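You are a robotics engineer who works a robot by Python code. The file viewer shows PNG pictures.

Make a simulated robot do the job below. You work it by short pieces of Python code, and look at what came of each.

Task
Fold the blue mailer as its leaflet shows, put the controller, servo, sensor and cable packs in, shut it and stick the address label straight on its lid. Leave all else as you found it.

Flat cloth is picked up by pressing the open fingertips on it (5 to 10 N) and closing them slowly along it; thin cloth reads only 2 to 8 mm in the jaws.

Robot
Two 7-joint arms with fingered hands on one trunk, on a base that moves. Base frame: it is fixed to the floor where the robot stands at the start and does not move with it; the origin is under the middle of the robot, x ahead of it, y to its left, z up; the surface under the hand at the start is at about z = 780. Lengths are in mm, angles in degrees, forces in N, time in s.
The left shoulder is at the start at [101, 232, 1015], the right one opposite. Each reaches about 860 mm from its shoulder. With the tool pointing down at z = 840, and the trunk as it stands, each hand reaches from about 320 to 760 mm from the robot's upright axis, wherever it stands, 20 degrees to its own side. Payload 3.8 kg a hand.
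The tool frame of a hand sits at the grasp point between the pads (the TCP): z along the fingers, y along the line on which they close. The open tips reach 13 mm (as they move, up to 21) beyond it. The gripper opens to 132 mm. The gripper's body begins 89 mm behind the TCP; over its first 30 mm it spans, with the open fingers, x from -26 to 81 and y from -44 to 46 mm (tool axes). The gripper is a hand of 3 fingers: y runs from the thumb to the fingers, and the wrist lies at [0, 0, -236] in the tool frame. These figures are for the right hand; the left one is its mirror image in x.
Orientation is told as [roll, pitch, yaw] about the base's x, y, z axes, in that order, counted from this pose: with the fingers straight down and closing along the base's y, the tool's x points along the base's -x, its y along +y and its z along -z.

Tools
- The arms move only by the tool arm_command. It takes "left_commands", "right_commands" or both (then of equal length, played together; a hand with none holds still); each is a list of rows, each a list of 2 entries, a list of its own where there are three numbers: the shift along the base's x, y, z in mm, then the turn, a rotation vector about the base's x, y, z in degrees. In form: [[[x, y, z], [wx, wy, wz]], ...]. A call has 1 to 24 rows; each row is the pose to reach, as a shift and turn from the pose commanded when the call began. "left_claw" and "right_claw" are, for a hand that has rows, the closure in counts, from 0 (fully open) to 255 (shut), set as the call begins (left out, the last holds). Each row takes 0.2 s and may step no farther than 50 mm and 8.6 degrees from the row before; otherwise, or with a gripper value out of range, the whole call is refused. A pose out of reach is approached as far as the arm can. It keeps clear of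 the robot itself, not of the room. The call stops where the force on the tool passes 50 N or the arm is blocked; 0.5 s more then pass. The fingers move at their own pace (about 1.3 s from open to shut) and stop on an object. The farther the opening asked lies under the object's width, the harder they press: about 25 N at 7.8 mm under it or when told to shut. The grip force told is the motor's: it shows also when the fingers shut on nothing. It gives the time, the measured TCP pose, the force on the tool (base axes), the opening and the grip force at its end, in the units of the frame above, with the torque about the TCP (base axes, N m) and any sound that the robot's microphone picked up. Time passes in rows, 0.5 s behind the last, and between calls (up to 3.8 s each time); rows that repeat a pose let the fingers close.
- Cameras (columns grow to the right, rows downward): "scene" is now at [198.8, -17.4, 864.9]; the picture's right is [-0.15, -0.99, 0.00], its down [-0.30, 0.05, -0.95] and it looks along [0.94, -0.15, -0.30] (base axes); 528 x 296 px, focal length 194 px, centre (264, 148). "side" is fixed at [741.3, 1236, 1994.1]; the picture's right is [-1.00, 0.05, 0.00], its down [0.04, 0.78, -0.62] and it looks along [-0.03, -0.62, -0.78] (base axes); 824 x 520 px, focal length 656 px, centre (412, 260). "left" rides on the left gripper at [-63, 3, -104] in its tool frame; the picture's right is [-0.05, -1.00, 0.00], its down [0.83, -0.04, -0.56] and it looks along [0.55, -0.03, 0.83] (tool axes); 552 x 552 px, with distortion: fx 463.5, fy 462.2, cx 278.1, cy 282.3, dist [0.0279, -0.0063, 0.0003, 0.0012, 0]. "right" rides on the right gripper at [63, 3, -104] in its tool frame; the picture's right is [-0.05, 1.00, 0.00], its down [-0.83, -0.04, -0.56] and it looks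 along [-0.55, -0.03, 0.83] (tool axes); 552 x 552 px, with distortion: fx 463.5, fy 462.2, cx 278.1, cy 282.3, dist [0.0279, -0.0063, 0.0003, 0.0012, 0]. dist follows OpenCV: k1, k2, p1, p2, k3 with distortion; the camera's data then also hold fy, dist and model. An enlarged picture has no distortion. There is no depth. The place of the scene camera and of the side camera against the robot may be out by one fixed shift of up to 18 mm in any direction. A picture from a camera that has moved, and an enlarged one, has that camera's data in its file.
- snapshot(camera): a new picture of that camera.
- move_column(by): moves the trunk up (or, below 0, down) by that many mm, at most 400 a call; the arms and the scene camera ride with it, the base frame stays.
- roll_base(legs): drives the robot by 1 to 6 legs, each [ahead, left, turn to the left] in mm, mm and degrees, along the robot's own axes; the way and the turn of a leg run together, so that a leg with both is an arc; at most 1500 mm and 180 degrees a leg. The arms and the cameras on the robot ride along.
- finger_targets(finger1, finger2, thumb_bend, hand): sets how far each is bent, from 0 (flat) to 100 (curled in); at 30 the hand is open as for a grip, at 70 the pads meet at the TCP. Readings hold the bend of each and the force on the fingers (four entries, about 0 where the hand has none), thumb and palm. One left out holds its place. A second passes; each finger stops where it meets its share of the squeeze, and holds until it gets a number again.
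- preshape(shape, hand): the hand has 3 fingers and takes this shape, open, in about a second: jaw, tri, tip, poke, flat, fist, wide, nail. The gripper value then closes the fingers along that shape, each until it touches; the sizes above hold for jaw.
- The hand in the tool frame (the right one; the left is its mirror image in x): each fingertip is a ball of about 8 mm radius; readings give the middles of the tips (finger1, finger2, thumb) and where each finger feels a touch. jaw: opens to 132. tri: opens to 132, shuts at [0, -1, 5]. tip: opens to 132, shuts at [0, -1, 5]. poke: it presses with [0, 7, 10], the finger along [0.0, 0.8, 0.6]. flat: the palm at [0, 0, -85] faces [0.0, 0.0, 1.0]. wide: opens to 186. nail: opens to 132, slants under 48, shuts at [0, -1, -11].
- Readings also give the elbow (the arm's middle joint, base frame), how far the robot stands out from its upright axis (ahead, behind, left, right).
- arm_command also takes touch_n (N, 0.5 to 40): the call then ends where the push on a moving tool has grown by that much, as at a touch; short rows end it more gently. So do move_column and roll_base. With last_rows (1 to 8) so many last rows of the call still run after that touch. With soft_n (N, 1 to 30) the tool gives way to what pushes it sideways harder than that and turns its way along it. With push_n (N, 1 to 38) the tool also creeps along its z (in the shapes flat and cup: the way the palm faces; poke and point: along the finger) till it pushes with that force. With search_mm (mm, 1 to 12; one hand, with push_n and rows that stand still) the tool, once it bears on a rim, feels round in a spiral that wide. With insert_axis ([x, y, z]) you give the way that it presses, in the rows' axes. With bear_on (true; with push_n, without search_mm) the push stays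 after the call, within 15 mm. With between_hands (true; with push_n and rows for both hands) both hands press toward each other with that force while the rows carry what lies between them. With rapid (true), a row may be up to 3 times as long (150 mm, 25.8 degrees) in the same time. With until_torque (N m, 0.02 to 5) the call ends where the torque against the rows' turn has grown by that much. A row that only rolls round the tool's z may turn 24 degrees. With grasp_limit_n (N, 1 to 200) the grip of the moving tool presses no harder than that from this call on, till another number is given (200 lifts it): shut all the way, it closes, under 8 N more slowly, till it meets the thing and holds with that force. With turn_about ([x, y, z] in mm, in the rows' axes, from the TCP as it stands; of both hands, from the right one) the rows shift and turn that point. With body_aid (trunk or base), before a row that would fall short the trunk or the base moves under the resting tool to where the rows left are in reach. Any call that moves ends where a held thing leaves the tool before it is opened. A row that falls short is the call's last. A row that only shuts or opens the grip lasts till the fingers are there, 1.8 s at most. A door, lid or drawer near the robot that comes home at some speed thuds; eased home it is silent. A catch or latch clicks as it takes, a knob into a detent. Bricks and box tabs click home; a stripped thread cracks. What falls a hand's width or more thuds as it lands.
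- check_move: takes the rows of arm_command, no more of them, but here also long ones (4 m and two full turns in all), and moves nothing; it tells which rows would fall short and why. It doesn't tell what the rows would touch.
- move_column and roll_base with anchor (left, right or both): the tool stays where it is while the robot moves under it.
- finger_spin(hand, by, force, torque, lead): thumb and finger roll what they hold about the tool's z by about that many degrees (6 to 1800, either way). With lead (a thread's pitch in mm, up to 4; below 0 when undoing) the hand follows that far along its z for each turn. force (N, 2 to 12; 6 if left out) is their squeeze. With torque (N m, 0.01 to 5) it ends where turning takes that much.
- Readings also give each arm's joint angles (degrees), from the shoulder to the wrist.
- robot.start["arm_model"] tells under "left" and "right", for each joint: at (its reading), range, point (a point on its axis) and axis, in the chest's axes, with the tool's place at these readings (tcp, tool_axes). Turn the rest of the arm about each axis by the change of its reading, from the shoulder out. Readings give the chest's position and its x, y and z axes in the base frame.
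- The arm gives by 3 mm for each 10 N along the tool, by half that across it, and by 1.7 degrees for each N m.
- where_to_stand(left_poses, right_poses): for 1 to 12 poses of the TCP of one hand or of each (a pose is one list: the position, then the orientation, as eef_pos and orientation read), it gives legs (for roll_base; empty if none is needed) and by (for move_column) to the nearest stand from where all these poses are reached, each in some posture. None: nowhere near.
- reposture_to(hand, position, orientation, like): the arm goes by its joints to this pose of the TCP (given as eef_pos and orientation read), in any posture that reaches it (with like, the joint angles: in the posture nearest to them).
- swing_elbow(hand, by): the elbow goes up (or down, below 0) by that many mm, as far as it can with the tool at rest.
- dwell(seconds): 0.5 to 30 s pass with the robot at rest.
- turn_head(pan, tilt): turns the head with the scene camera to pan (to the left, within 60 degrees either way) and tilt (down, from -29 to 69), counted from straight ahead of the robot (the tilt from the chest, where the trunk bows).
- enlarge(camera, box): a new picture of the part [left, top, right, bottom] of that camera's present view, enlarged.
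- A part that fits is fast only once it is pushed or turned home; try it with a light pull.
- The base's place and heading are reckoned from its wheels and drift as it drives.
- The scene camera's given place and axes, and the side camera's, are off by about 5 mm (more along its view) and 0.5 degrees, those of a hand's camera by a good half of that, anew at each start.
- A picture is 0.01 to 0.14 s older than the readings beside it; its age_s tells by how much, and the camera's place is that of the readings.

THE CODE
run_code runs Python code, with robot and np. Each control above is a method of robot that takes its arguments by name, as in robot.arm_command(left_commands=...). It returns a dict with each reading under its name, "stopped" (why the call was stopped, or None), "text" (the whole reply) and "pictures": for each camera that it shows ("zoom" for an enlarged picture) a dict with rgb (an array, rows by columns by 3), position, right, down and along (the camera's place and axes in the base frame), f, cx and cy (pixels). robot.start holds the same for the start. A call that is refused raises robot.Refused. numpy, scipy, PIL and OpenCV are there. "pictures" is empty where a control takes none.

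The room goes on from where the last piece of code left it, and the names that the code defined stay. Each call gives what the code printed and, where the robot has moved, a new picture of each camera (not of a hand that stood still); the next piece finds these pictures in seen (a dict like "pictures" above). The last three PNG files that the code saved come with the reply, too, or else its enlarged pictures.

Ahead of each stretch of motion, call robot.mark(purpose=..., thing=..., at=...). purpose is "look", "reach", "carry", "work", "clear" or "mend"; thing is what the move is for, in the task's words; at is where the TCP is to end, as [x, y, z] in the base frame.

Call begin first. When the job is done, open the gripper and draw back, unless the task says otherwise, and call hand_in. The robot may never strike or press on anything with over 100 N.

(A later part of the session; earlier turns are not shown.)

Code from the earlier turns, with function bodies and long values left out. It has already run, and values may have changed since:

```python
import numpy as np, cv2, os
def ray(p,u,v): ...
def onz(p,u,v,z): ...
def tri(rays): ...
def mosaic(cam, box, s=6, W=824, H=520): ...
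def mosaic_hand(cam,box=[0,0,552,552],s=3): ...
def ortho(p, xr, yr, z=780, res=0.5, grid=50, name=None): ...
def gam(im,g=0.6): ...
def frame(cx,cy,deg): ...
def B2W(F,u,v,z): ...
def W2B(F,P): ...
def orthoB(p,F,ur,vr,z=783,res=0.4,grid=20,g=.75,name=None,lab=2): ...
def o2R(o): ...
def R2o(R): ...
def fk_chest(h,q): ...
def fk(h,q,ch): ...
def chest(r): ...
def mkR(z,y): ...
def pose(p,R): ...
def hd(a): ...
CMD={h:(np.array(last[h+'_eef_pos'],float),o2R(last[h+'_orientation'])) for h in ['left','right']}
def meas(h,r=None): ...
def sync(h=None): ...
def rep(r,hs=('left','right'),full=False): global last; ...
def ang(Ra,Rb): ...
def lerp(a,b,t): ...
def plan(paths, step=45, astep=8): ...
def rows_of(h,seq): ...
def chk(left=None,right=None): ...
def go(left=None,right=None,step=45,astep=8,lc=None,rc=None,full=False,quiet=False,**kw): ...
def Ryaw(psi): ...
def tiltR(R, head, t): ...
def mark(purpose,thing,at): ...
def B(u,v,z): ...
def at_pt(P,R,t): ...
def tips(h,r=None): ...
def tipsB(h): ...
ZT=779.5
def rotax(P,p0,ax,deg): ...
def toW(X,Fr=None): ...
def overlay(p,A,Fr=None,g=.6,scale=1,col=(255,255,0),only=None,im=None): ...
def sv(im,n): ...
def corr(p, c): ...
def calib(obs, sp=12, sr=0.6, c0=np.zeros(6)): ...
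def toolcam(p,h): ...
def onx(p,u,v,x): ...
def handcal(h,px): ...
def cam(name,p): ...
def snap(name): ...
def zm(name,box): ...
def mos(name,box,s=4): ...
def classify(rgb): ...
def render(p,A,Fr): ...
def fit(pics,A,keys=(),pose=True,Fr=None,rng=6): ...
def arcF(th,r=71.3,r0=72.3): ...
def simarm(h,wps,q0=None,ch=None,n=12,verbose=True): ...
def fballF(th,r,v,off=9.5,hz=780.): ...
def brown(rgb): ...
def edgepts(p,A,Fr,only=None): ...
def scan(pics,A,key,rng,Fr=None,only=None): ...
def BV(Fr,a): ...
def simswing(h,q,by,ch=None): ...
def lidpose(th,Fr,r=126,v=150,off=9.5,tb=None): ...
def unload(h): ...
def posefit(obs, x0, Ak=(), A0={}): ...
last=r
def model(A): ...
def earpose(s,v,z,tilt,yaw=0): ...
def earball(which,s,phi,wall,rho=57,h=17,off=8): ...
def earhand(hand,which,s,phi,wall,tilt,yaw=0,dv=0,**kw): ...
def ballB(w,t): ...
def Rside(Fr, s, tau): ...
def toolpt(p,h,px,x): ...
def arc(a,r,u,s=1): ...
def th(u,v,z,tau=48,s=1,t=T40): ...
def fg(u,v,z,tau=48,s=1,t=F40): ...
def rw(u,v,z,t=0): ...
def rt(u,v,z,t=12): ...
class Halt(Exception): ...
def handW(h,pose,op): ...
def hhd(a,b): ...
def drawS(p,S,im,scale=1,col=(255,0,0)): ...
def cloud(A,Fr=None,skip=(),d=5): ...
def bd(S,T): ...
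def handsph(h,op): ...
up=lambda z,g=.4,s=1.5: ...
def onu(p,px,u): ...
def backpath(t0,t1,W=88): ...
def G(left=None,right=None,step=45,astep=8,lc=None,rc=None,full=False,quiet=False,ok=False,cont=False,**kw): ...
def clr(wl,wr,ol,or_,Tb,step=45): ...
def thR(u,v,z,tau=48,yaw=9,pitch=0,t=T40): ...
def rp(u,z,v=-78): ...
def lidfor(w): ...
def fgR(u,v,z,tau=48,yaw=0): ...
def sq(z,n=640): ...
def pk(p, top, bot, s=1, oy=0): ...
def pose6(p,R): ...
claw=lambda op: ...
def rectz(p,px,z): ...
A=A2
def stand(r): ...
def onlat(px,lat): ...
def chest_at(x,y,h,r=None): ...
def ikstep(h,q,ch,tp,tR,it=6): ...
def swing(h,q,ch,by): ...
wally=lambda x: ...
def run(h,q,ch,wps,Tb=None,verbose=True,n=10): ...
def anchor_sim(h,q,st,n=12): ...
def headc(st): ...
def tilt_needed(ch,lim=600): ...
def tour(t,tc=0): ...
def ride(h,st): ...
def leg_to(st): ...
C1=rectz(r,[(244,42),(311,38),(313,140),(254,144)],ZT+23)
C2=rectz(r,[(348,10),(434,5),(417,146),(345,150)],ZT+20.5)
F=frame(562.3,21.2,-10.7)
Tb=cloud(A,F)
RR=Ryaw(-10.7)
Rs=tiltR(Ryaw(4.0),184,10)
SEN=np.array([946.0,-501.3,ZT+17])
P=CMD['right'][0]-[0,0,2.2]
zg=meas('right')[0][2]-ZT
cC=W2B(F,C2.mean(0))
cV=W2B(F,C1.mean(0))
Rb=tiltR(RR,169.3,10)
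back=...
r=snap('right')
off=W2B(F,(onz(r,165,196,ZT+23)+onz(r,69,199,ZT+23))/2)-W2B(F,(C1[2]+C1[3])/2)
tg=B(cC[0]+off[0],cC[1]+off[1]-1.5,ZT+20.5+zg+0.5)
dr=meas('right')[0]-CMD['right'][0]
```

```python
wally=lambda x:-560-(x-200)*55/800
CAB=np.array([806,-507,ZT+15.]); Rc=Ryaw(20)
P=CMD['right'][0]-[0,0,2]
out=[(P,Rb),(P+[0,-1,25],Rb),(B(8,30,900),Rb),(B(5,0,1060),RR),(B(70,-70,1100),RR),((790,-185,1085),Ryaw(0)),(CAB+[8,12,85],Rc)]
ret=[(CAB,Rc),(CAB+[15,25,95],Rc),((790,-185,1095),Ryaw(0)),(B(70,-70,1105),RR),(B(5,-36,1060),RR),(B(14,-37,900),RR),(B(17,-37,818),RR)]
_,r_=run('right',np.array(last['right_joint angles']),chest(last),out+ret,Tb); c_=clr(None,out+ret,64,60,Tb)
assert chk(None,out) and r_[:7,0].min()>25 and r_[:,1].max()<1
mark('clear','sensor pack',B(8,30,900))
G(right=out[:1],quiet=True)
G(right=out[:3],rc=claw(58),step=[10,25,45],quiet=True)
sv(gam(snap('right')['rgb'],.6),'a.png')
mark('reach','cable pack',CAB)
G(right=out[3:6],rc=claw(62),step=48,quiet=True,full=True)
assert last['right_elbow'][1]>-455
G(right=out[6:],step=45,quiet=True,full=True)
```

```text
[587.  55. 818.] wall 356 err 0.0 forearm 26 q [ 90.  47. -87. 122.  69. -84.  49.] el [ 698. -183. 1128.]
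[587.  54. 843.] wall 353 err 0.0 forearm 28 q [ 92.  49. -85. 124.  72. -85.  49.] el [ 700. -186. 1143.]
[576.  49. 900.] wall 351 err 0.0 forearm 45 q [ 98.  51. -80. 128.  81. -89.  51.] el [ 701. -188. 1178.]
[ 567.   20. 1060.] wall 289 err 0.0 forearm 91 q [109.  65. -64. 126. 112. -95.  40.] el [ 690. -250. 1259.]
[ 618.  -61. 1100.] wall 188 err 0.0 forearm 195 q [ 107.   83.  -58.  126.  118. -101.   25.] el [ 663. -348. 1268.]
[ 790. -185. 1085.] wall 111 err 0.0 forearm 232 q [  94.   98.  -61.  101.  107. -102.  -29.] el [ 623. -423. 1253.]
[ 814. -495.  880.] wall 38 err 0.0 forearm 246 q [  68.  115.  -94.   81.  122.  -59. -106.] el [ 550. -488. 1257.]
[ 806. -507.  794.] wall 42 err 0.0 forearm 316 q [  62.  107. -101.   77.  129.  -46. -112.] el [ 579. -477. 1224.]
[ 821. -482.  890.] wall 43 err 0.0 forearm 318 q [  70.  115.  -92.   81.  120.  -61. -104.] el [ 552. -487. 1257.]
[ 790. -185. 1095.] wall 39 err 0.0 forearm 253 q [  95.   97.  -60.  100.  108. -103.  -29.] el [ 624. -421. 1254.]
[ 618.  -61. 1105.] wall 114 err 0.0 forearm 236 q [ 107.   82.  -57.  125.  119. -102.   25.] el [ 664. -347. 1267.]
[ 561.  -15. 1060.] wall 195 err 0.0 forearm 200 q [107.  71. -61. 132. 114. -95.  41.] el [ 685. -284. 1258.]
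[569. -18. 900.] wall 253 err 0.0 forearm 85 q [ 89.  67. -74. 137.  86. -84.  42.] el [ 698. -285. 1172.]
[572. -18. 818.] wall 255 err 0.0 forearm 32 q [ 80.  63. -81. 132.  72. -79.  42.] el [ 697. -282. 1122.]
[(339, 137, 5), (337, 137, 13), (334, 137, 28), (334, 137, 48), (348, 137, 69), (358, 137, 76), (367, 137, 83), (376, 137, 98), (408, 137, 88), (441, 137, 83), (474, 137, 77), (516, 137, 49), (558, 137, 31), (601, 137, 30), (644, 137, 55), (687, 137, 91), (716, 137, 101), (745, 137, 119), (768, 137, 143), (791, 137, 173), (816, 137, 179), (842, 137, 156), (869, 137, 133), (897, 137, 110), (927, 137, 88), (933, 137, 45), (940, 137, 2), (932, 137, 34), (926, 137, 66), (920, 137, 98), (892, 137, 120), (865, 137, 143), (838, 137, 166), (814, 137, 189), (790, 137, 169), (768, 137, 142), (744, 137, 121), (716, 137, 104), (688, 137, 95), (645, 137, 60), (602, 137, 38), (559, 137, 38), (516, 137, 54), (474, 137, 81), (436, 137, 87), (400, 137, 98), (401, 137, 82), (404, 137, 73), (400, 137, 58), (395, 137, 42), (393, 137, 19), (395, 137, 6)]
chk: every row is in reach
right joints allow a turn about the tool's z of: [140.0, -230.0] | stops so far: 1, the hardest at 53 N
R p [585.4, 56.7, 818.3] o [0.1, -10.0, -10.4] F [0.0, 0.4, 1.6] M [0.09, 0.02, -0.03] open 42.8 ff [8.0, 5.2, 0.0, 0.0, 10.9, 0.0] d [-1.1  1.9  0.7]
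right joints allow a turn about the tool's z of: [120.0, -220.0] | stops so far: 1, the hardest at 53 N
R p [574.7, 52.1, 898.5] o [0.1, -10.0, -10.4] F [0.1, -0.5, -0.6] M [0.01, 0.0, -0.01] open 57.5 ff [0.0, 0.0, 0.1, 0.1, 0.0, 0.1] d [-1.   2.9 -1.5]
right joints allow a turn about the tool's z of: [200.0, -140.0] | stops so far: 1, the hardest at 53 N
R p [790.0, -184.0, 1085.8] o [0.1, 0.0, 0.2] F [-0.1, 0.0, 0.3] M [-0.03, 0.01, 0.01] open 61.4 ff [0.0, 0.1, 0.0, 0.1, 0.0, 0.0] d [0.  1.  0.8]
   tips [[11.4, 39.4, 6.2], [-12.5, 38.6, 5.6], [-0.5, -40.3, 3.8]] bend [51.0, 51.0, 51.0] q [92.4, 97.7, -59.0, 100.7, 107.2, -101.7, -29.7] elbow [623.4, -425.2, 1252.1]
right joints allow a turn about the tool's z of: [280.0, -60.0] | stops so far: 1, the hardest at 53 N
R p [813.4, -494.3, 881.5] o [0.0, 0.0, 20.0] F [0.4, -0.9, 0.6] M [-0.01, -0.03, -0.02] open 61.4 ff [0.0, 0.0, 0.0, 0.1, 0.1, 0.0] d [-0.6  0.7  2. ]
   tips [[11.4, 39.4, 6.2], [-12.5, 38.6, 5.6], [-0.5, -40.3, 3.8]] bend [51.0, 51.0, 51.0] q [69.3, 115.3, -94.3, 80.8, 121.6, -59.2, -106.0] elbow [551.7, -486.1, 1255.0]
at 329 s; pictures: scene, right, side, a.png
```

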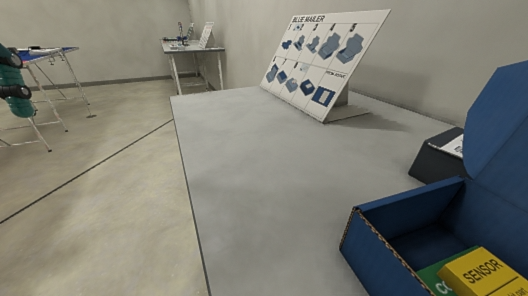

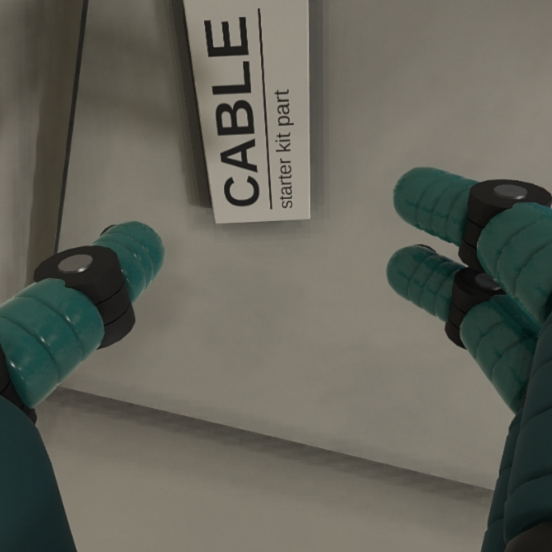

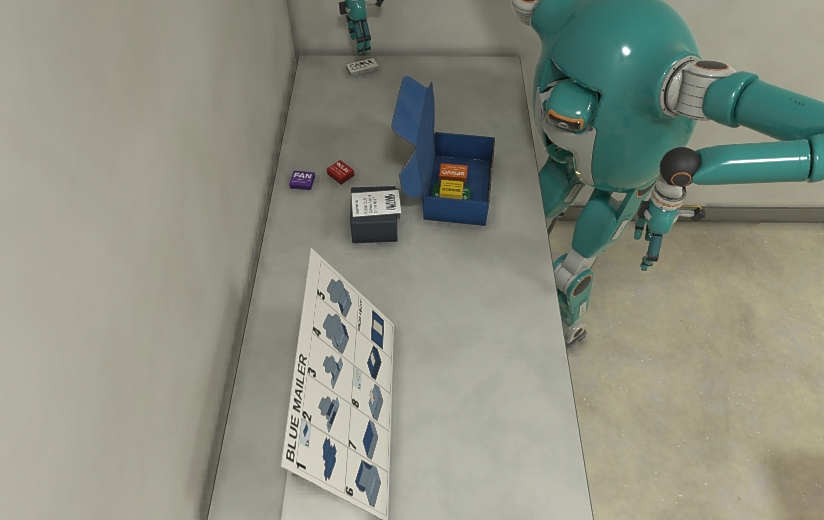

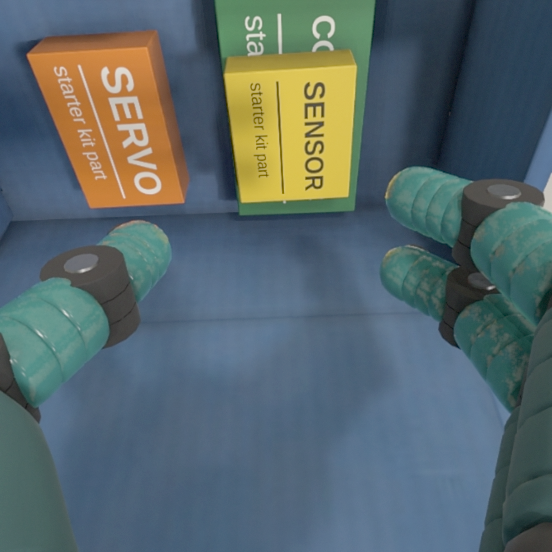

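```python
r=snap('right'); z=ZT+14.7
a,b=onz(r,216,223,z),onz(r,310,218,z); a2,b2=onz(r,186,20,z),onz(r,309,10,z)
d=(a-a2)/np.linalg.norm(a-a2)+(b-b2)/np.linalg.norm(b-b2); d/=np.linalg.norm(d); psi=np.degrees(np.arctan2(d[1],d[0]))
c=(a+b)/2-44.7*d; print(c.round(1),psi,np.linalg.norm(a-b))
assert np.linalg.norm((c-CAB)[:2])<10
CAB=np.array([c[0],c[1],ZT+15.5]); Rc=Ryaw(psi); dr=(meas('right')[0]-CMD['right'][0])*0.6
G(right=[(CAB-dr+[1,1,32],Rc),(CAB-dr,Rc)],step=[30,16],quiet=True,full=True); print(tips('right').round(1))
```

```text
[ 804.5 -505.8  794.2] 19.966559378662883 43.296899726490274
right joints allow a turn about the tool's z of: [280.0, -60.0] | stops so far: 1, the hardest at 53 N
R p [805.4, -502.0, 794.2] o [0.0, 0.1, 20.0] F [-0.5, 0.0, 2.9] M [0.1, 0.09, 0.06] open 61.4 ff [2.5, 1.5, 0.1, 0.1, 0.0, 0.0] d [0.5 4.3 0.4]
   tips [[11.9, 39.8, 5.1], [-12.5, 38.6, 5.6], [-0.5, -40.3, 3.8]] bend [51.0, 51.0, 51.0] q [61.9, 107.1, -100.4, 77.4, 128.5, -46.1, -110.5] elbow [580.3, -476.3, 1223.0]
[[ 780.6 -468.7  789.1]
 [ 803.9 -461.5  788.6]
 [ 819.6 -539.7  790.4]]
at 330 s; pictures: scene, right, side
```

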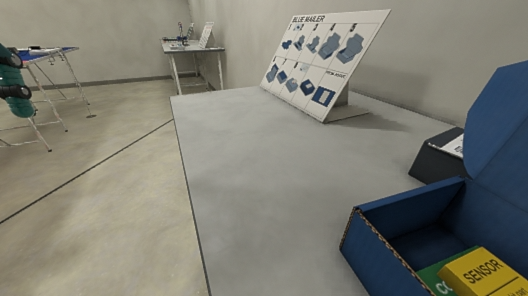

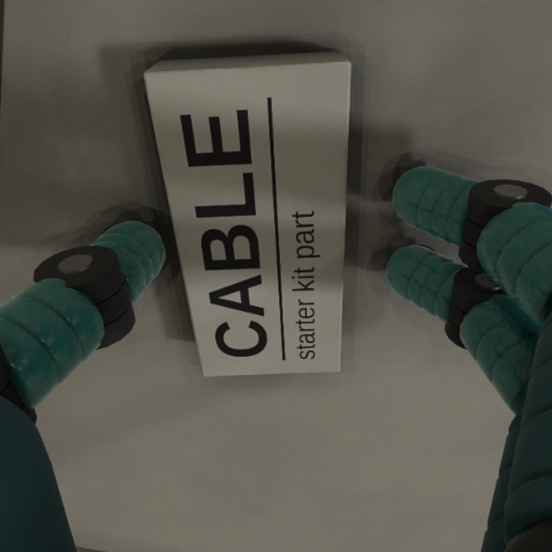

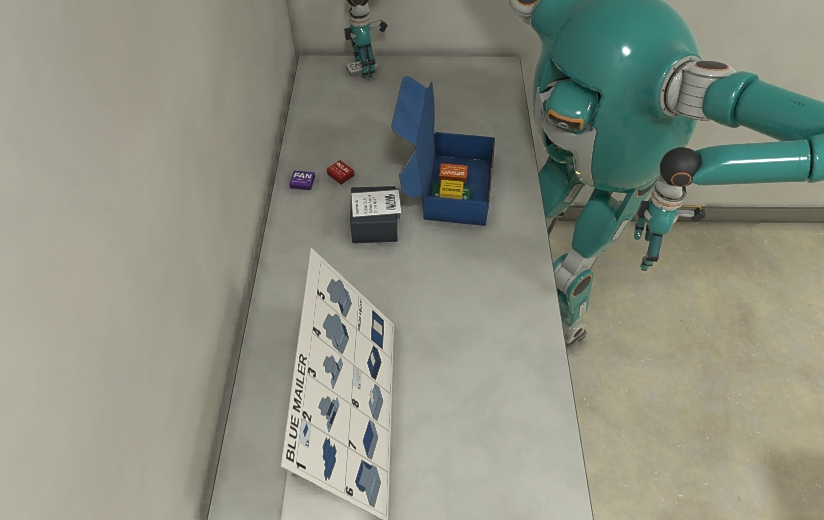

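```python
P=CMD['right'][0]+[0.5,-2,2.0]
G(right=[(P,Rc)]*4,rc=255,grasp_limit_n=12,quiet=True,full=True)
zg=meas('right')[0][2]-ZT; print(zg)
ret=[(CAB+[15,25,95],Rc),((790,-185,1095),Ryaw(0)),(B(70,-70,1105),RR),(B(5,-36,1060),RR),(B(12,-38,900),RR)]
mark('carry','cable pack',B(17,-37,818))
G(right=[(P+[0,0,2],Rc),(P+[0,0,6],Rc),(P+[0,2,25],Rc),ret[0]],step=[10,10,20,40],quiet=True,full=True)
assert 37<last['right_opening']<46 and last['right_finger forces'][4]>6
G(right=ret[1:],step=45,quiet=True,full=True); print(W2B(F,meas('right')[0]))
```

```text
right joints allow a turn about the tool's z of: [280.0, -60.0] | stops so far: 1, the hardest at 53 N
R p [805.0, -504.0, 794.4] o [-0.1, 0.1, 20.0] F [0.1, -0.7, -0.6] M [-0.03, -0.01, -0.02] open 39.6 ff [2.2, 1.7, 0.0, 0.0, 3.8, 0.1] d [-0.4  4.3 -1.4]
   tips [[12.2, 28.1, 5.2], [-12.0, 27.7, 4.9], [-0.4, -29.3, 4.3]] bend [58.0, 58.0, 58.0] q [61.8, 107.1, -100.3, 77.1, 128.7, -46.2, -110.9] elbow [574.9, -476.4, 1222.8]
14.899999999999977
right joints allow a turn about the tool's z of: [270.0, -70.0] | stops so far: 1, the hardest at 53 N
R p [819.2, -478.1, 887.4] o [-0.2, 0.0, 19.9] F [-0.4, 0.1, -0.6] M [-0.01, -0.01, -0.01] open 39.8 ff [6.0, 5.7, 0.0, 0.0, 11.7, 0.0] d [-0.3  2.7 -2.6]
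   tips [[12.6, 28.8, 5.6], [-12.0, 27.7, 4.9], [-0.1, -27.6, 3.9]] bend [58.0, 58.0, 58.0] q [67.8, 115.1, -90.0, 82.4, 119.4, -60.7, -102.3] elbow [552.1, -487.4, 1257.3]
right joints allow a turn about the tool's z of: [130.0, -210.0] | stops so far: 1, the hardest at 53 N
R p [567.2, -16.8, 903.1] o [-0.1, 0.2, -10.9] F [0.1, -0.2, -0.8] M [0.02, 0.0, 0.02] open 39.4 ff [5.6, 5.5, 0.0, 0.0, 11.0, 0.0] d [0.2 1.6 3.1]
   tips [[12.6, 28.8, 5.6], [-12.0, 27.7, 4.9], [-0.1, -27.6, 3.9]] bend [58.0, 58.0, 58.0] q [91.3, 66.9, -76.0, 136.8, 87.1, -82.1, 42.9] elbow [699.5, -283.0, 1180.4]
[ 11.87013409 -36.42951985 903.1       ]
at 337 s; pictures: scene, right, side
```

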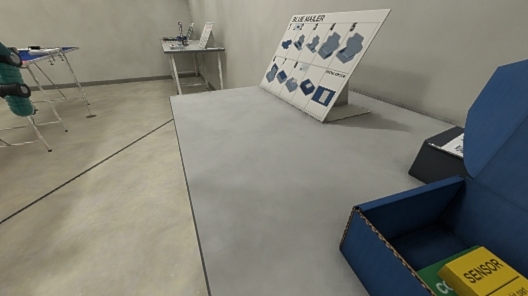

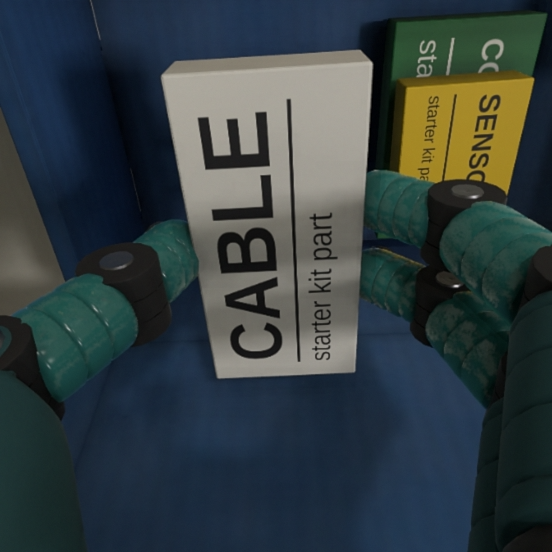

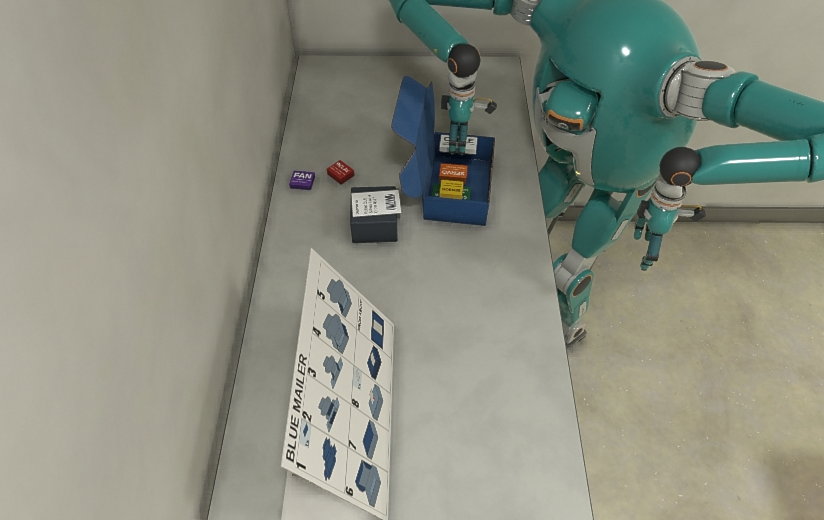

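```python
dr=meas('right')[0]-CMD['right'][0]
tg=B(cV[0]+0.5,cV[1]+0.5,ZT+23+zg+0.3)
G(right=[(tg+[0,0,20]-dr,RR)],step=34,quiet=True); dr=meas('right')[0]-CMD['right'][0]; print(W2B(F,meas('right')[0]),last['right_elbow'])
G(right=[(tg-dr,RR)],step=11,quiet=True); print(W2B(F,meas('right')[0]),last['right_elbow'])
P=CMD['right'][0]
if meas('right')[0][2]-tg[2]>1.5 and last['right_wrist_force'][2]<0.8:
    P=P-[0,0,meas('right')[0][2]-tg[2]]; G(right=[(P,RR)],quiet=True)
mark('clear','cable pack',B(5,-36,905))
G(right=[(P,RR),(P+[0,0.5,25],RR),(B(5,-36,905),RR)],rc=claw(54),step=[10,25,45],quiet=True,full=True)
```

```text
right joints allow a turn about the tool's z of: [130.0, -220.0] | stops so far: 1, the hardest at 53 N
R p [572.9, -18.2, 836.0] o [-0.1, 0.1, -10.9] F [0.2, 0.2, -0.3] M [0.01, -0.01, 0.0] open 39.5 ff [5.5, 5.5, 0.0, 0.0, 11.1, 0.0] d [0.2 1.9 1.4]
[ 17.73096029 -36.74687806 836.        ] [699.5, -278.3, 1138.4]
right joints allow a turn about the tool's z of: [140.0, -220.0] | stops so far: 1, the hardest at 53 N
R p [572.7, -19.0, 819.3] o [0.0, 0.1, -10.9] F [0.9, -0.9, 4.4] M [0.01, -0.08, -0.02] open 39.6 ff [5.7, 5.7, 0.1, 0.0, 12.5, 0.0] d [0.  1.5 3. ]
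[ 17.68297102 -37.57010162 819.3       ] [696.0, -281.8, 1127.5]
right joints allow a turn about the tool's z of: [120.0, -210.0] | stops so far: 1, the hardest at 53 N
R p [561.1, -14.4, 906.0] o [0.0, 0.1, -10.9] F [-0.5, -0.5, 0.1] M [0.0, 0.0, -0.03] open 53.0 ff [0.1, 0.0, 0.0, 0.0, 0.1, 0.0] d [0.6 0.7 1. ]
   tips [[12.0, 34.4, 4.4], [-12.1, 34.3, 5.1], [-0.1, -36.0, 4.4]] bend [54.0, 54.0, 54.0] q [90.5, 66.1, -74.2, 137.4, 87.2, -83.5, 44.2] elbow [699.8, -278.0, 1176.2]
at 342 s; pictures: scene, right, side
```

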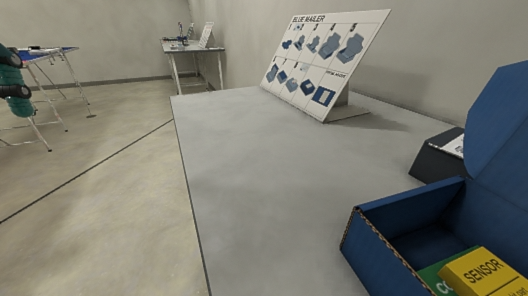

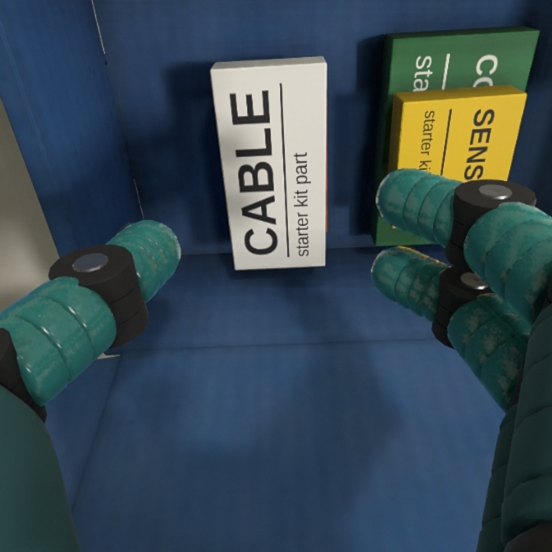

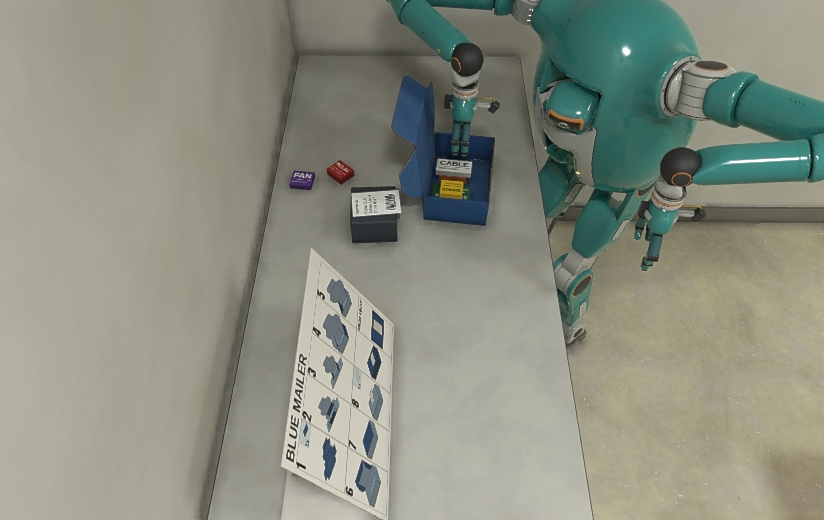

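```python
UH=np.array([1.,0,0]);VH=np.array([0,1.,0])
def lidfr(b,w):
    H=np.array([76+74*np.cos(np.radians(b)),0,ZT+3+74*np.sin(np.radians(b))]); w=np.radians(w)
    return H,np.array([np.cos(w),0,np.sin(w)]),np.array([-np.sin(w),0,np.cos(w)])
def bv(x,Fr=None): Fr=Fr or F; return Fr['u']*x[0]+Fr['v']*x[1]+np.array([0,0,x[2]])
def bp(x,Fr=None): Fr=Fr or F; return Fr['c']+bv(x,Fr)
VC=109.
def wingpose(sg,b,w,a,s=108,d=40,beta=-10,Fr=None):
    H,es,n=lidfr(b,w); a_=np.radians(a); ed=sg*np.cos(a_)*VH+np.sin(a_)*n; nw=-sg*np.sin(a_)*VH+np.cos(a_)*n
    be=np.radians(beta); z=-(np.cos(be)*es+np.sin(be)*ed)
    P=H+sg*VC*VH+s*es+d*ed-1.5*nw-4.5*z
    return bp(P,Fr),mkR(bv(z,Fr),bv(nw,Fr))
def tuckpose(sg,b,w,th,t=45,vin=92,gam_=0,Fr=None):
    H,es,n=lidfr(b,w); a=np.radians(th); et=np.cos(a)*es+np.sin(a)*n; nt=-np.sin(a)*es+np.cos(a)*n
    g=np.radians(gam_); z=-(sg*np.cos(g)*VH+np.sin(g)*et)
    P=H+148*es+t*et+sg*vin*VH-1.5*nt-4.5*z
    return bp(P,Fr),mkR(bv(z,Fr),bv(-nt,Fr))
def stage1(sg,a0,beta=-10):
    W=[wingpose(sg,84,80,a0,s=165,beta=beta),wingpose(sg,84,80,a0,beta=beta)]
    W+=[wingpose(sg,84,80,a,beta=beta) for a in(30,65,97)]+[wingpose(sg,b,w,97,beta=beta) for b,w in((87,95),(90,112),(90,132))]+[wingpose(sg,90,132,90,s=146,d=44,beta=beta)]
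    return W
for ub in(-470,-490):
    p=B(ub,-10,0); st=(p[0],p[1],-10.7); ch=chest_at(*st); print(np.round(st))
    for h,sg,a0 in(('left',1,-23),('right',-1,2)):
        q=np.array(last[h+'_joint angles']); p0,R0,_,_=fk(h,q,ch); W=stage1(sg,a0)
        mid=lerp((p0,R0),W[0],.5); mid=(mid[0]+[0,0,40],mid[1])
        run(h,q,ch,[mid]+W,None)
```

```text
[ 99.  99. -11.]
[ 556.  273. 1015.] wall 1019 err 0.0 forearm 999 q [-58. 140.  81. 104. -68.  87.  61.] el [ 404.  500. 1286.]
[ 716.  139. 1020.] wall 1002 err 193.1 forearm 999 q [-58. 144.  82.  89. -68.  86.  16.] el [ 417.  482. 1285.]
[707. 141. 964.] wall 1002 err 198.0 forearm 999 q [-58. 144.  82.  92. -68.  86.  19.] el [ 417.  482. 1285.]
[673. 147. 970.] wall 1002 err 197.4 forearm 999 q [-58. 144.  82.  96. -68.  86.  76.] el [ 417.  482. 1285.]
[654. 133. 973.] wall 1002 err 250.8 forearm 999 q [-58. 144.  82.  87. -68.  86.  80.] el [ 417.  482. 1285.]
[646. 113. 974.] wall 1002 err 369.3 forearm 999 q [-58. 144.  82.  77. -68.  86.  80.] el [ 417.  482. 1285.]
[612. 119. 965.] wall 1002 err 367.8 forearm 999 q [-58. 144.  82.  77. -68.  86.  80.] el [ 417.  482. 1285.]
[580. 126. 946.] wall 1002 err 362.8 forearm 999 q [-50. 141.  66. 115. -73.  52. 150.] el [ 400.  495. 1301.]
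[554. 130. 914.] wall 1013 err 131.7 forearm 999 q [-65. 141.  75. 115. -91.  47. 150.] el [ 413.  502. 1263.]
[527. 140. 939.] wall 1015 err 130.7 forearm 999 q [-65. 141.  80. 118. -92.  54. 150.] el [ 415.  498. 1265.]
[ 517. -129. 1004.] wall 113 err 0.0 forearm 999 q [ 101.   57.  -68.   99.  105. -100.  -47.] el [ 356. -353. 1208.]
[ 646. -146. 1023.] wall 172 err 0.0 forearm 999 q [ 110.   33.  -73.   48.   93. -111. -140.] el [ 420. -226. 1215.]
[ 636. -144.  967.] wall 275 err 0.0 forearm 999 q [ 104.   34.  -74.   55.   92. -106. -136.] el [ 418. -245. 1185.]
[ 619. -136.  970.] wall 275 err 0.0 forearm 999 q [ 104.   34.  -73.   55.   96. -109. -107.] el [ 418. -245. 1184.]
[ 606. -116.  973.] wall 274 err 0.0 forearm 999 q [ 103.   34.  -72.   55.  101. -110.  -71.] el [ 418. -246. 1181.]
[606. -95. 974.] wall 272 err 0.0 forearm 999 q [ 103.   34.  -71.   56.  105. -107.  -37.] el [ 417. -248. 1179.]
[573. -88. 965.] wall 204 err 0.0 forearm 999 q [ 99.  47. -70.  88.  98. -94. -20.] el [ 387. -314. 1184.]
[540. -82. 946.] wall 168 err 0.0 forearm 999 q [ 97.  54. -72. 114.  81. -86.  -2.] el [ 363. -348. 1183.]
[515. -77. 914.] wall 161 err 0.0 forearm 999 q [ 92.  54. -79. 134.  51. -88.  19.] el [ 359. -353. 1156.]
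[486. -77. 939.] wall 163 err 0.0 forearm 999 q [ 97.  54. -79. 140.  56. -93.  17.] el [ 361. -350. 1178.]
[ 79. 102. -11.]
[ 546.  275. 1015.] wall 1016 err 0.0 forearm 999 q [-58. 141.  81. 102. -68.  87.  60.] el [ 389.  498. 1285.]
[ 716.  139. 1020.] wall 998 err 200.9 forearm 999 q [-59. 145.  82.  86. -68.  87.  14.] el [ 401.  479. 1284.]
[707. 141. 964.] wall 998 err 205.3 forearm 999 q [-59. 145.  82.  89. -68.  87.  17.] el [ 401.  479. 1284.]
[673. 147. 970.] wall 998 err 204.7 forearm 999 q [-59. 145.  82.  93. -68.  87.  74.] el [ 401.  479. 1284.]
[654. 133. 973.] wall 998 err 256.4 forearm 999 q [-59. 145.  82.  84. -68.  87.  78.] el [ 401.  479. 1284.]
[646. 113. 974.] wall 998 err 373.6 forearm 999 q [-59. 145.  82.  74. -68.  87.  78.] el [ 401.  479. 1284.]
[612. 119. 965.] wall 998 err 371.9 forearm 999 q [-59. 145.  82.  74. -68.  87.  78.] el [ 401.  479. 1284.]
[580. 126. 946.] wall 998 err 366.0 forearm 999 q [-51. 141.  68. 113. -73.  54. 149.] el [ 380.  499. 1300.]
[554. 130. 914.] wall 1017 err 136.0 forearm 999 q [-51. 141.  60. 116. -84.  38. 149.] el [ 381.  501. 1296.]
[527. 140. 939.] wall 1012 err 134.3 forearm 999 q [-65. 143.  83. 116. -93.  57. 149.] el [ 401.  494. 1262.]
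[ 507. -127. 1004.] wall 115 err 0.0 forearm 999 q [ 101.   56.  -68.   96.  104. -100.  -48.] el [ 340. -345. 1208.]
[ 646. -146. 1023.] wall 180 err 0.0 forearm 999 q [ 111.   27.  -75.   34.   91. -110. -149.] el [ 407. -188. 1216.]
[ 636. -144.  967.] wall 303 err 0.0 forearm 999 q [ 105.   30.  -75.   45.   91. -106. -142.] el [ 405. -216. 1186.]
[ 619. -136.  970.] wall 303 err 0.0 forearm 999 q [ 105.   30.  -74.   44.   94. -109. -114.] el [ 405. -216. 1185.]
[ 606. -116.  973.] wall 302 err 0.0 forearm 999 q [ 104.   30.  -72.   45.   99. -110.  -77.] el [ 405. -217. 1182.]
[606. -95. 974.] wall 300 err 0.0 forearm 999 q [ 104.   30.  -71.   45.  103. -108.  -43.] el [ 405. -219. 1179.]
[573. -88. 965.] wall 217 err 0.0 forearm 999 q [100.  45. -69.  83.  97. -95. -24.] el [ 373. -300. 1181.]
[540. -82. 946.] wall 175 err 0.0 forearm 999 q [ 97.  53. -71. 110.  81. -86.  -5.] el [ 347. -340. 1179.]
[515. -77. 914.] wall 163 err 0.0 forearm 999 q [ 92.  54. -78. 130.  51. -86.  16.] el [ 338. -351. 1153.]
[486. -77. 939.] wall 164 err 0.0 forearm 999 q [ 96.  55. -77. 136.  55. -91.  13.] el [ 339. -350. 1174.]
at 342 s; pictures: none, as the robot has not moved
```

```python
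p=B(-484,-10,0); st=(p[0],p[1],-10.7); print(st,leg_to(st))
# clearance of the riding right hand and forearm on the way
b0=np.array(last['robot x, y, heading']); lg=leg_to(st); x,y,h=b0; out=[]
for i in range(12):
    dh=lg[2]/12; c,s=np.cos(np.radians(h+dh/2)),np.sin(np.radians(h+dh/2)); x+=(c*lg[0]-s*lg[1])/12; y+=(s*lg[0]+c*lg[1])/12; h+=dh
    pr,Rr,pts=ride('right',(x,y,h)); out.append((round(bd(handW('right',(pr,Rr),53),Tb)),round(pts[3][1]-55-wally(pts[3][0]))))
print(out,(x,y,h)); assert min(o[0] for o in out)>15
mark('reach','blue mailer lid wings',(640,-144,967))
r_=robot.roll_base(legs=[lg]); rep(r_,full=True); sync(); print(r_['robot x, y, heading'])
r_=robot.turn_head(pan=0,tilt=14); rep(r_)
```

```text
(np.float64(84.85874031903444), np.float64(101.2365138811832), -10.7) [-93.46718348340886, 179.53719987488623, -42.599999999999994]
[(41, 238), (35, 217), (33, 197), (33, 180), (36, 164), (35, 150), (33, 139), (33, 130), (33, 122), (38, 117), (48, 114), (62, 114)] (np.float64(84.83921691639443), np.float64(101.2614116439065), np.float64(-10.699999999999998))
stops so far: 1, the hardest at 53 N
L p [378.7, 417.3, 930.1] o [0.0, 0.0, 124.5] F [0.2, -0.1, -0.4] M [-0.01, 0.0, 0.0] open 63.6 ff [0.0, 0.0, 0.1, 0.1, 0.1, 0.1] d [163.4  44.1   1.2]
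   tips [[-12.3, 41.1, 4.9], [11.4, 40.0, 4.8], [-0.4, -41.0, 3.6]] bend [51.0, 51.0, 51.0] q [-64.9, 98.1, 71.7, 143.7, -86.1, 74.2, 92.3] elbow [202.5, 644.0, 1245.8]
R p [374.6, -102.3, 904.6] o [-0.1, 0.2, -52.9] F [0.1, 0.2, 0.5] M [0.0, 0.0, 0.0] open 53.0 ff [0.0, 0.0, 0.1, 0.0, 0.0, 0.0] d [-185.9  -87.2   -0.4]
   tips [[12.0, 34.4, 4.4], [-12.1, 34.3, 5.1], [-0.1, -36.0, 4.4]] bend [54.0, 54.0, 54.0] q [90.5, 66.1, -74.2, 137.5, 87.3, -83.5, 44.2] elbow [302.3, -389.2, 1176.2]
[87.0, 102.1, -10.2]
stops so far: 1, the hardest at 53 N
L p [378.8, 417.1, 930.2] o [0.0, 0.0, 124.5] F [-0.6, 0.6, -0.5] M [0.0, 0.01, -0.03] open 63.6 ff [0.0, 0.0, 0.1, 0.1, 0.1, 0.0] d [ 0.1 -0.2  0.1]
R p [374.4, -102.5, 904.5] o [-0.2, 0.1, -53.0] F [-0.8, 0.3, 0.3] M [-0.01, 0.0, 0.01] open 53.0 ff [0.1, 0.0, 0.0, 0.0, 0.1, 0.0] d [-0.2 -0.2 -0.1]
at 346 s; pictures: scene, right, left, side
```

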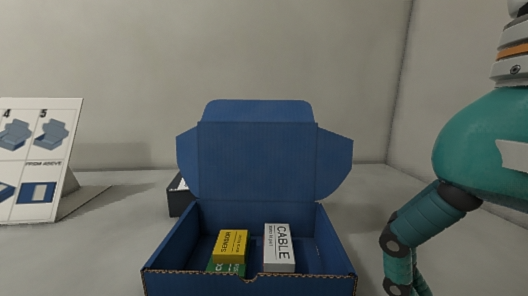

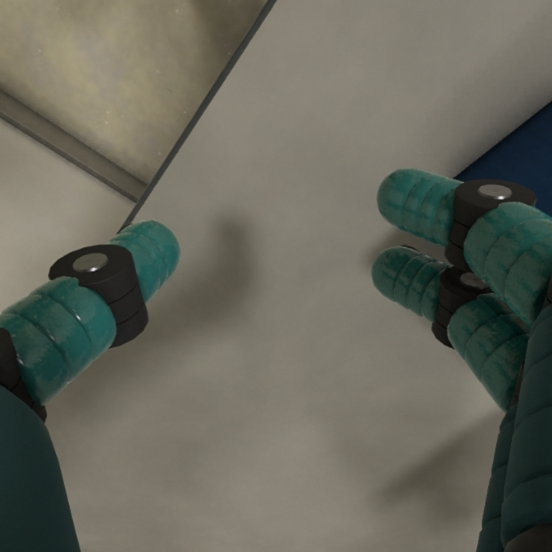

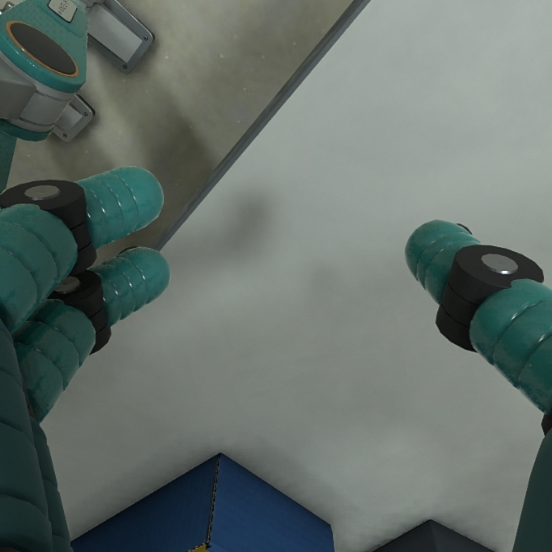

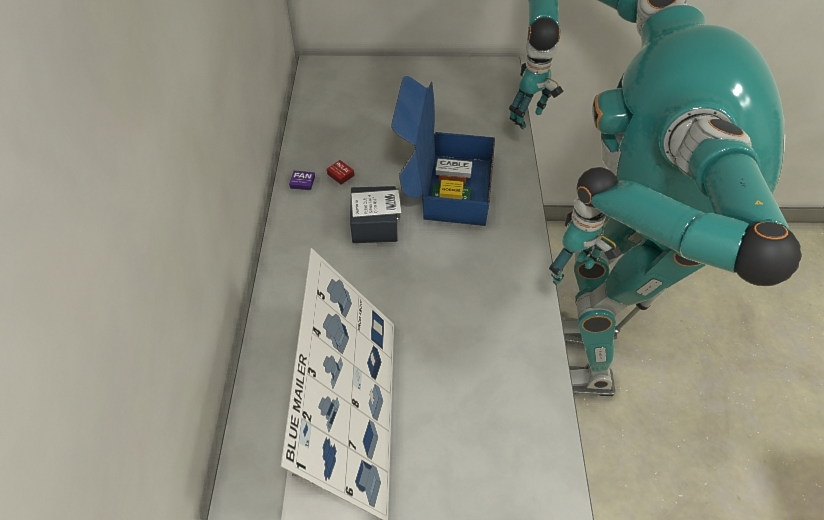

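```python
sc=mos('scene',[130,90,390,296],5); print(sc['rgb'].shape,sc['position'],sc['along'])
sd=zm('side',[370,60,520,240])
sv(gam(sc['rgb'],.55),'a.png')
A3,Fs=fit([sc],A,[],Fr=F,rng=3)
A4,Fs0=fit([sd],A,['back','lid','tuck','wL','wR'],Fr=frame(557.2,27.3,-10.35),rng=3)
sv(overlay(sc,A,Fs),'b.png'); sv(overlay(sd,A4,Fs0,scale=1.6),'c.png')
```

```text
(1030, 1300, 3) [ 306.46533428   46.7739682  1045.26006158] [ 0.95810525 -0.15008197 -0.24406739]
F [558.9  21.2] -10.45 {}
F [561.   27.3] -10.98 {'back': np.float64(84.1), 'lid': np.float64(-2.6), 'tuck': np.float64(-36.5), 'wL': np.float64(-18.9), 'wR': np.float64(3.0)}
at 346 s; pictures: a.png, b.png, c.png
```

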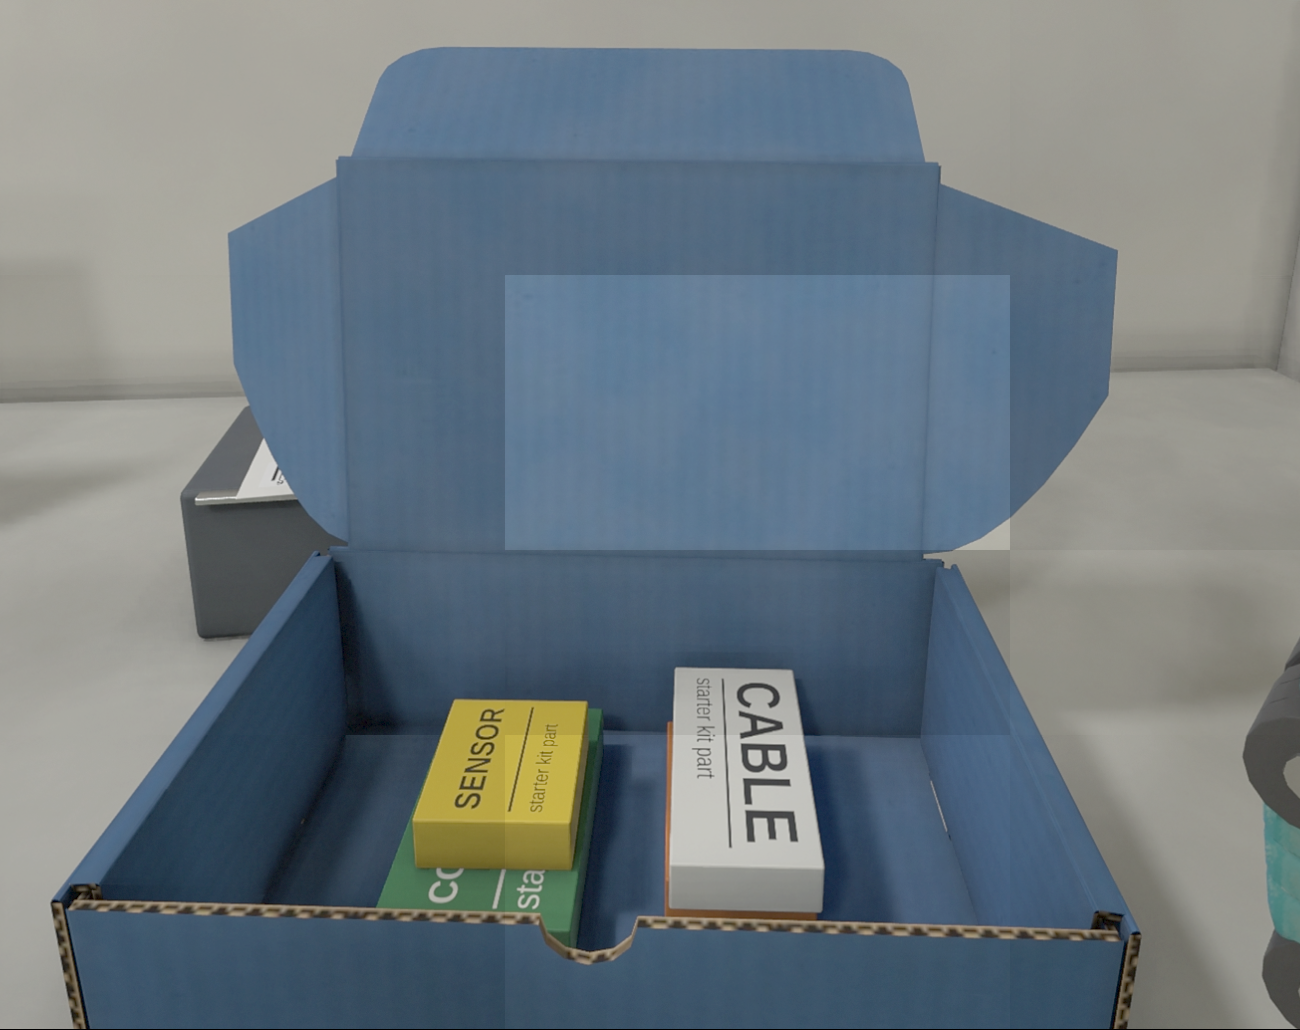

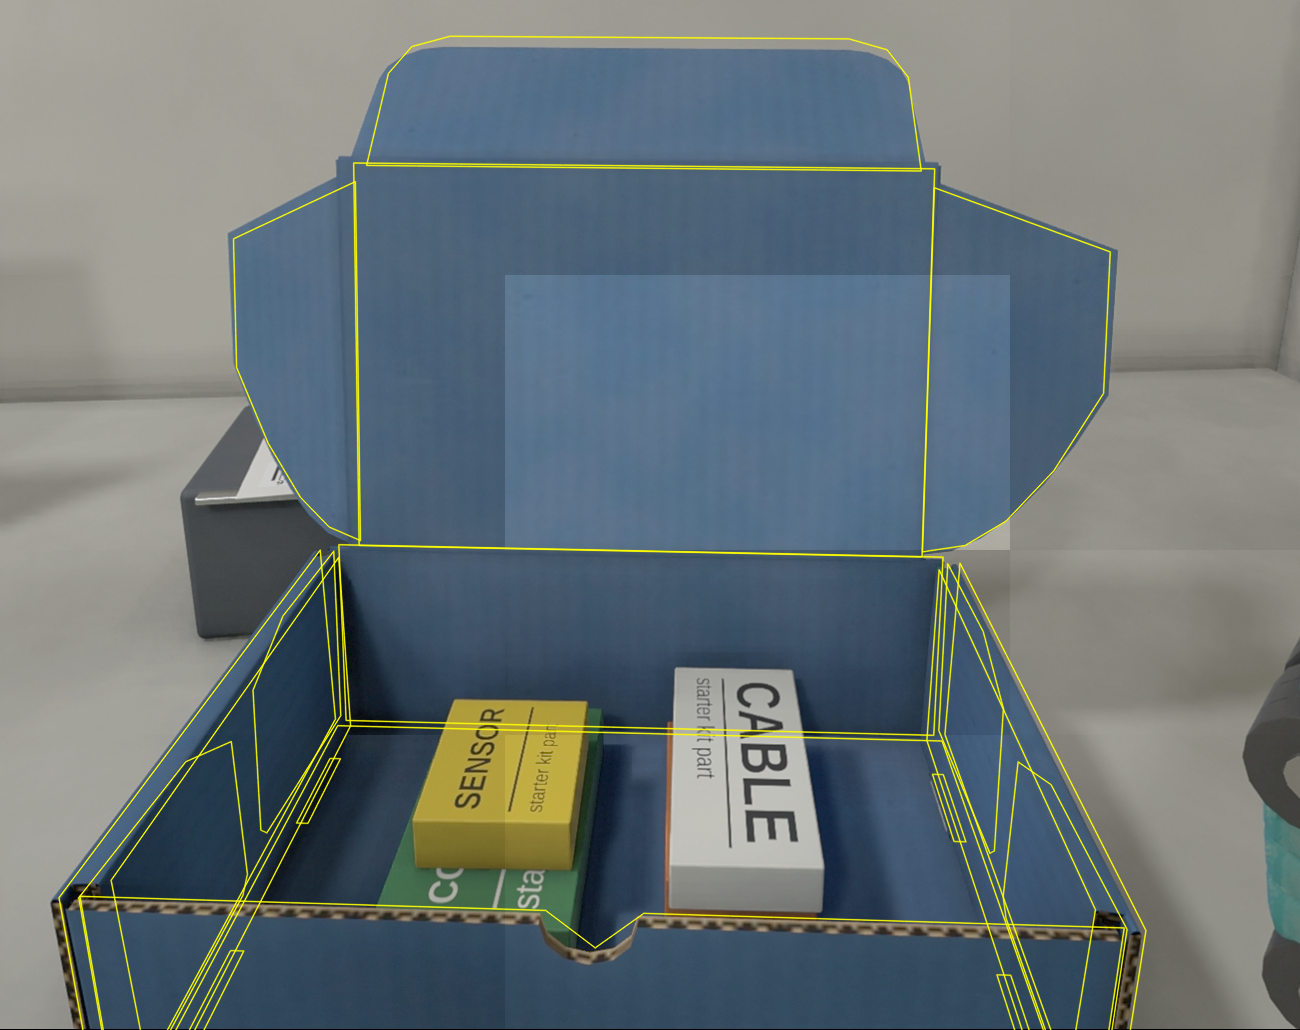

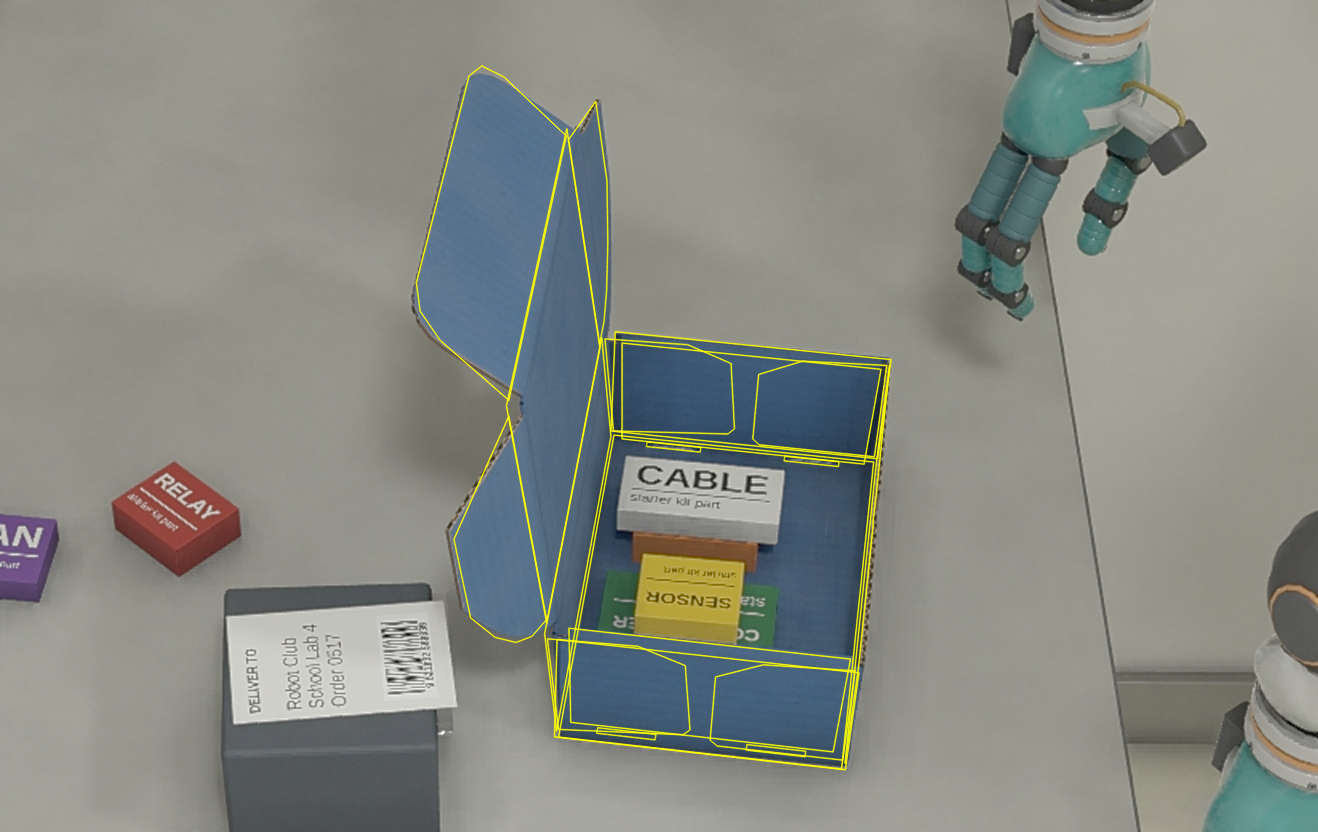

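```python
def rayB(p,u,v,Fr):
    o,d=ray(p,u,v); return W2B(Fr,o),np.array([d@Fr['u'],d@Fr['v'],d[2]])
Fs=frame(558.9,23.0,-10.45); Fs0=frame(559.5,27.3,-10.7)
pts_={'lidTL':((337,158),(521,402)),'lidTR':((941,166),(573,128)),'wLc':((229,234),(449,532)),'wRc':((1117,251),(598,99)),'rimFL':((54,903),(858,676)),'rimFR':((1140,932),(890,359)),'rimBL':((315,553),(552,640)),'rimBR':((957,566),(615,333))}
for k,(a,b) in pts_.items():
    P,e=tri([rayB(sc,*a,Fs),rayB(sd,b[0]/1.6,b[1]/1.6,Fs0)]); print(k,(P-[0,0,ZT]).round(1),np.round(e,1))
l=snap('left'); print('L cam corner',onz(l,220,454,ZT),onz(l,332,527,ZT))
F=frame(562,23,-10.45); VC=110
WL=stage1(1,-21); WR=stage1(-1,2)
mid=lerp(meas('left'),WL[0],.5); mid=(mid[0]+[0,0,40],mid[1]); chk([mid]+WL)
mid=lerp(meas('right'),WR[0],.5); mid=(mid[0]+[0,0,40],mid[1]); chk(None,[mid]+WR)
```

```text
lidTL [101.5 109.6 225.8] [0.9 0.9]
lidTR [ 104.7 -111.1  223.3] [0.8 0.8]
wLc [128.2 166.6 191.1] [0.3 0.3]
wRc [  98.7 -176.2  194.1] [0.2 0.2]
rimFL [-76.  122.   75.2] [0.4 0.4]
rimFR [ -76.6 -122.7   76.6] [0.1 0.1]
rimBL [ 81.7 122.1  76.2] [1.5 1.5]
rimBR [  79.  -122.4   76.4] [0. 0.]
L cam corner [511.91299396 155.7998277  779.5       ] [666.5036833  126.05972848 779.5       ]
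chk: left hand would fall short: row 2, 3, 4, 5, 6, 7, 8, 9, 10 (row 2: joint 2 at its end (1 is at the shoulder); short by 183.0 mm and 7.0 degrees; another posture of the arm reaches the last pose; with body_aid the robot looks for a place from which the rows are in reach)
chk: every row is in reach
at 346 s; pictures: scene, side
```

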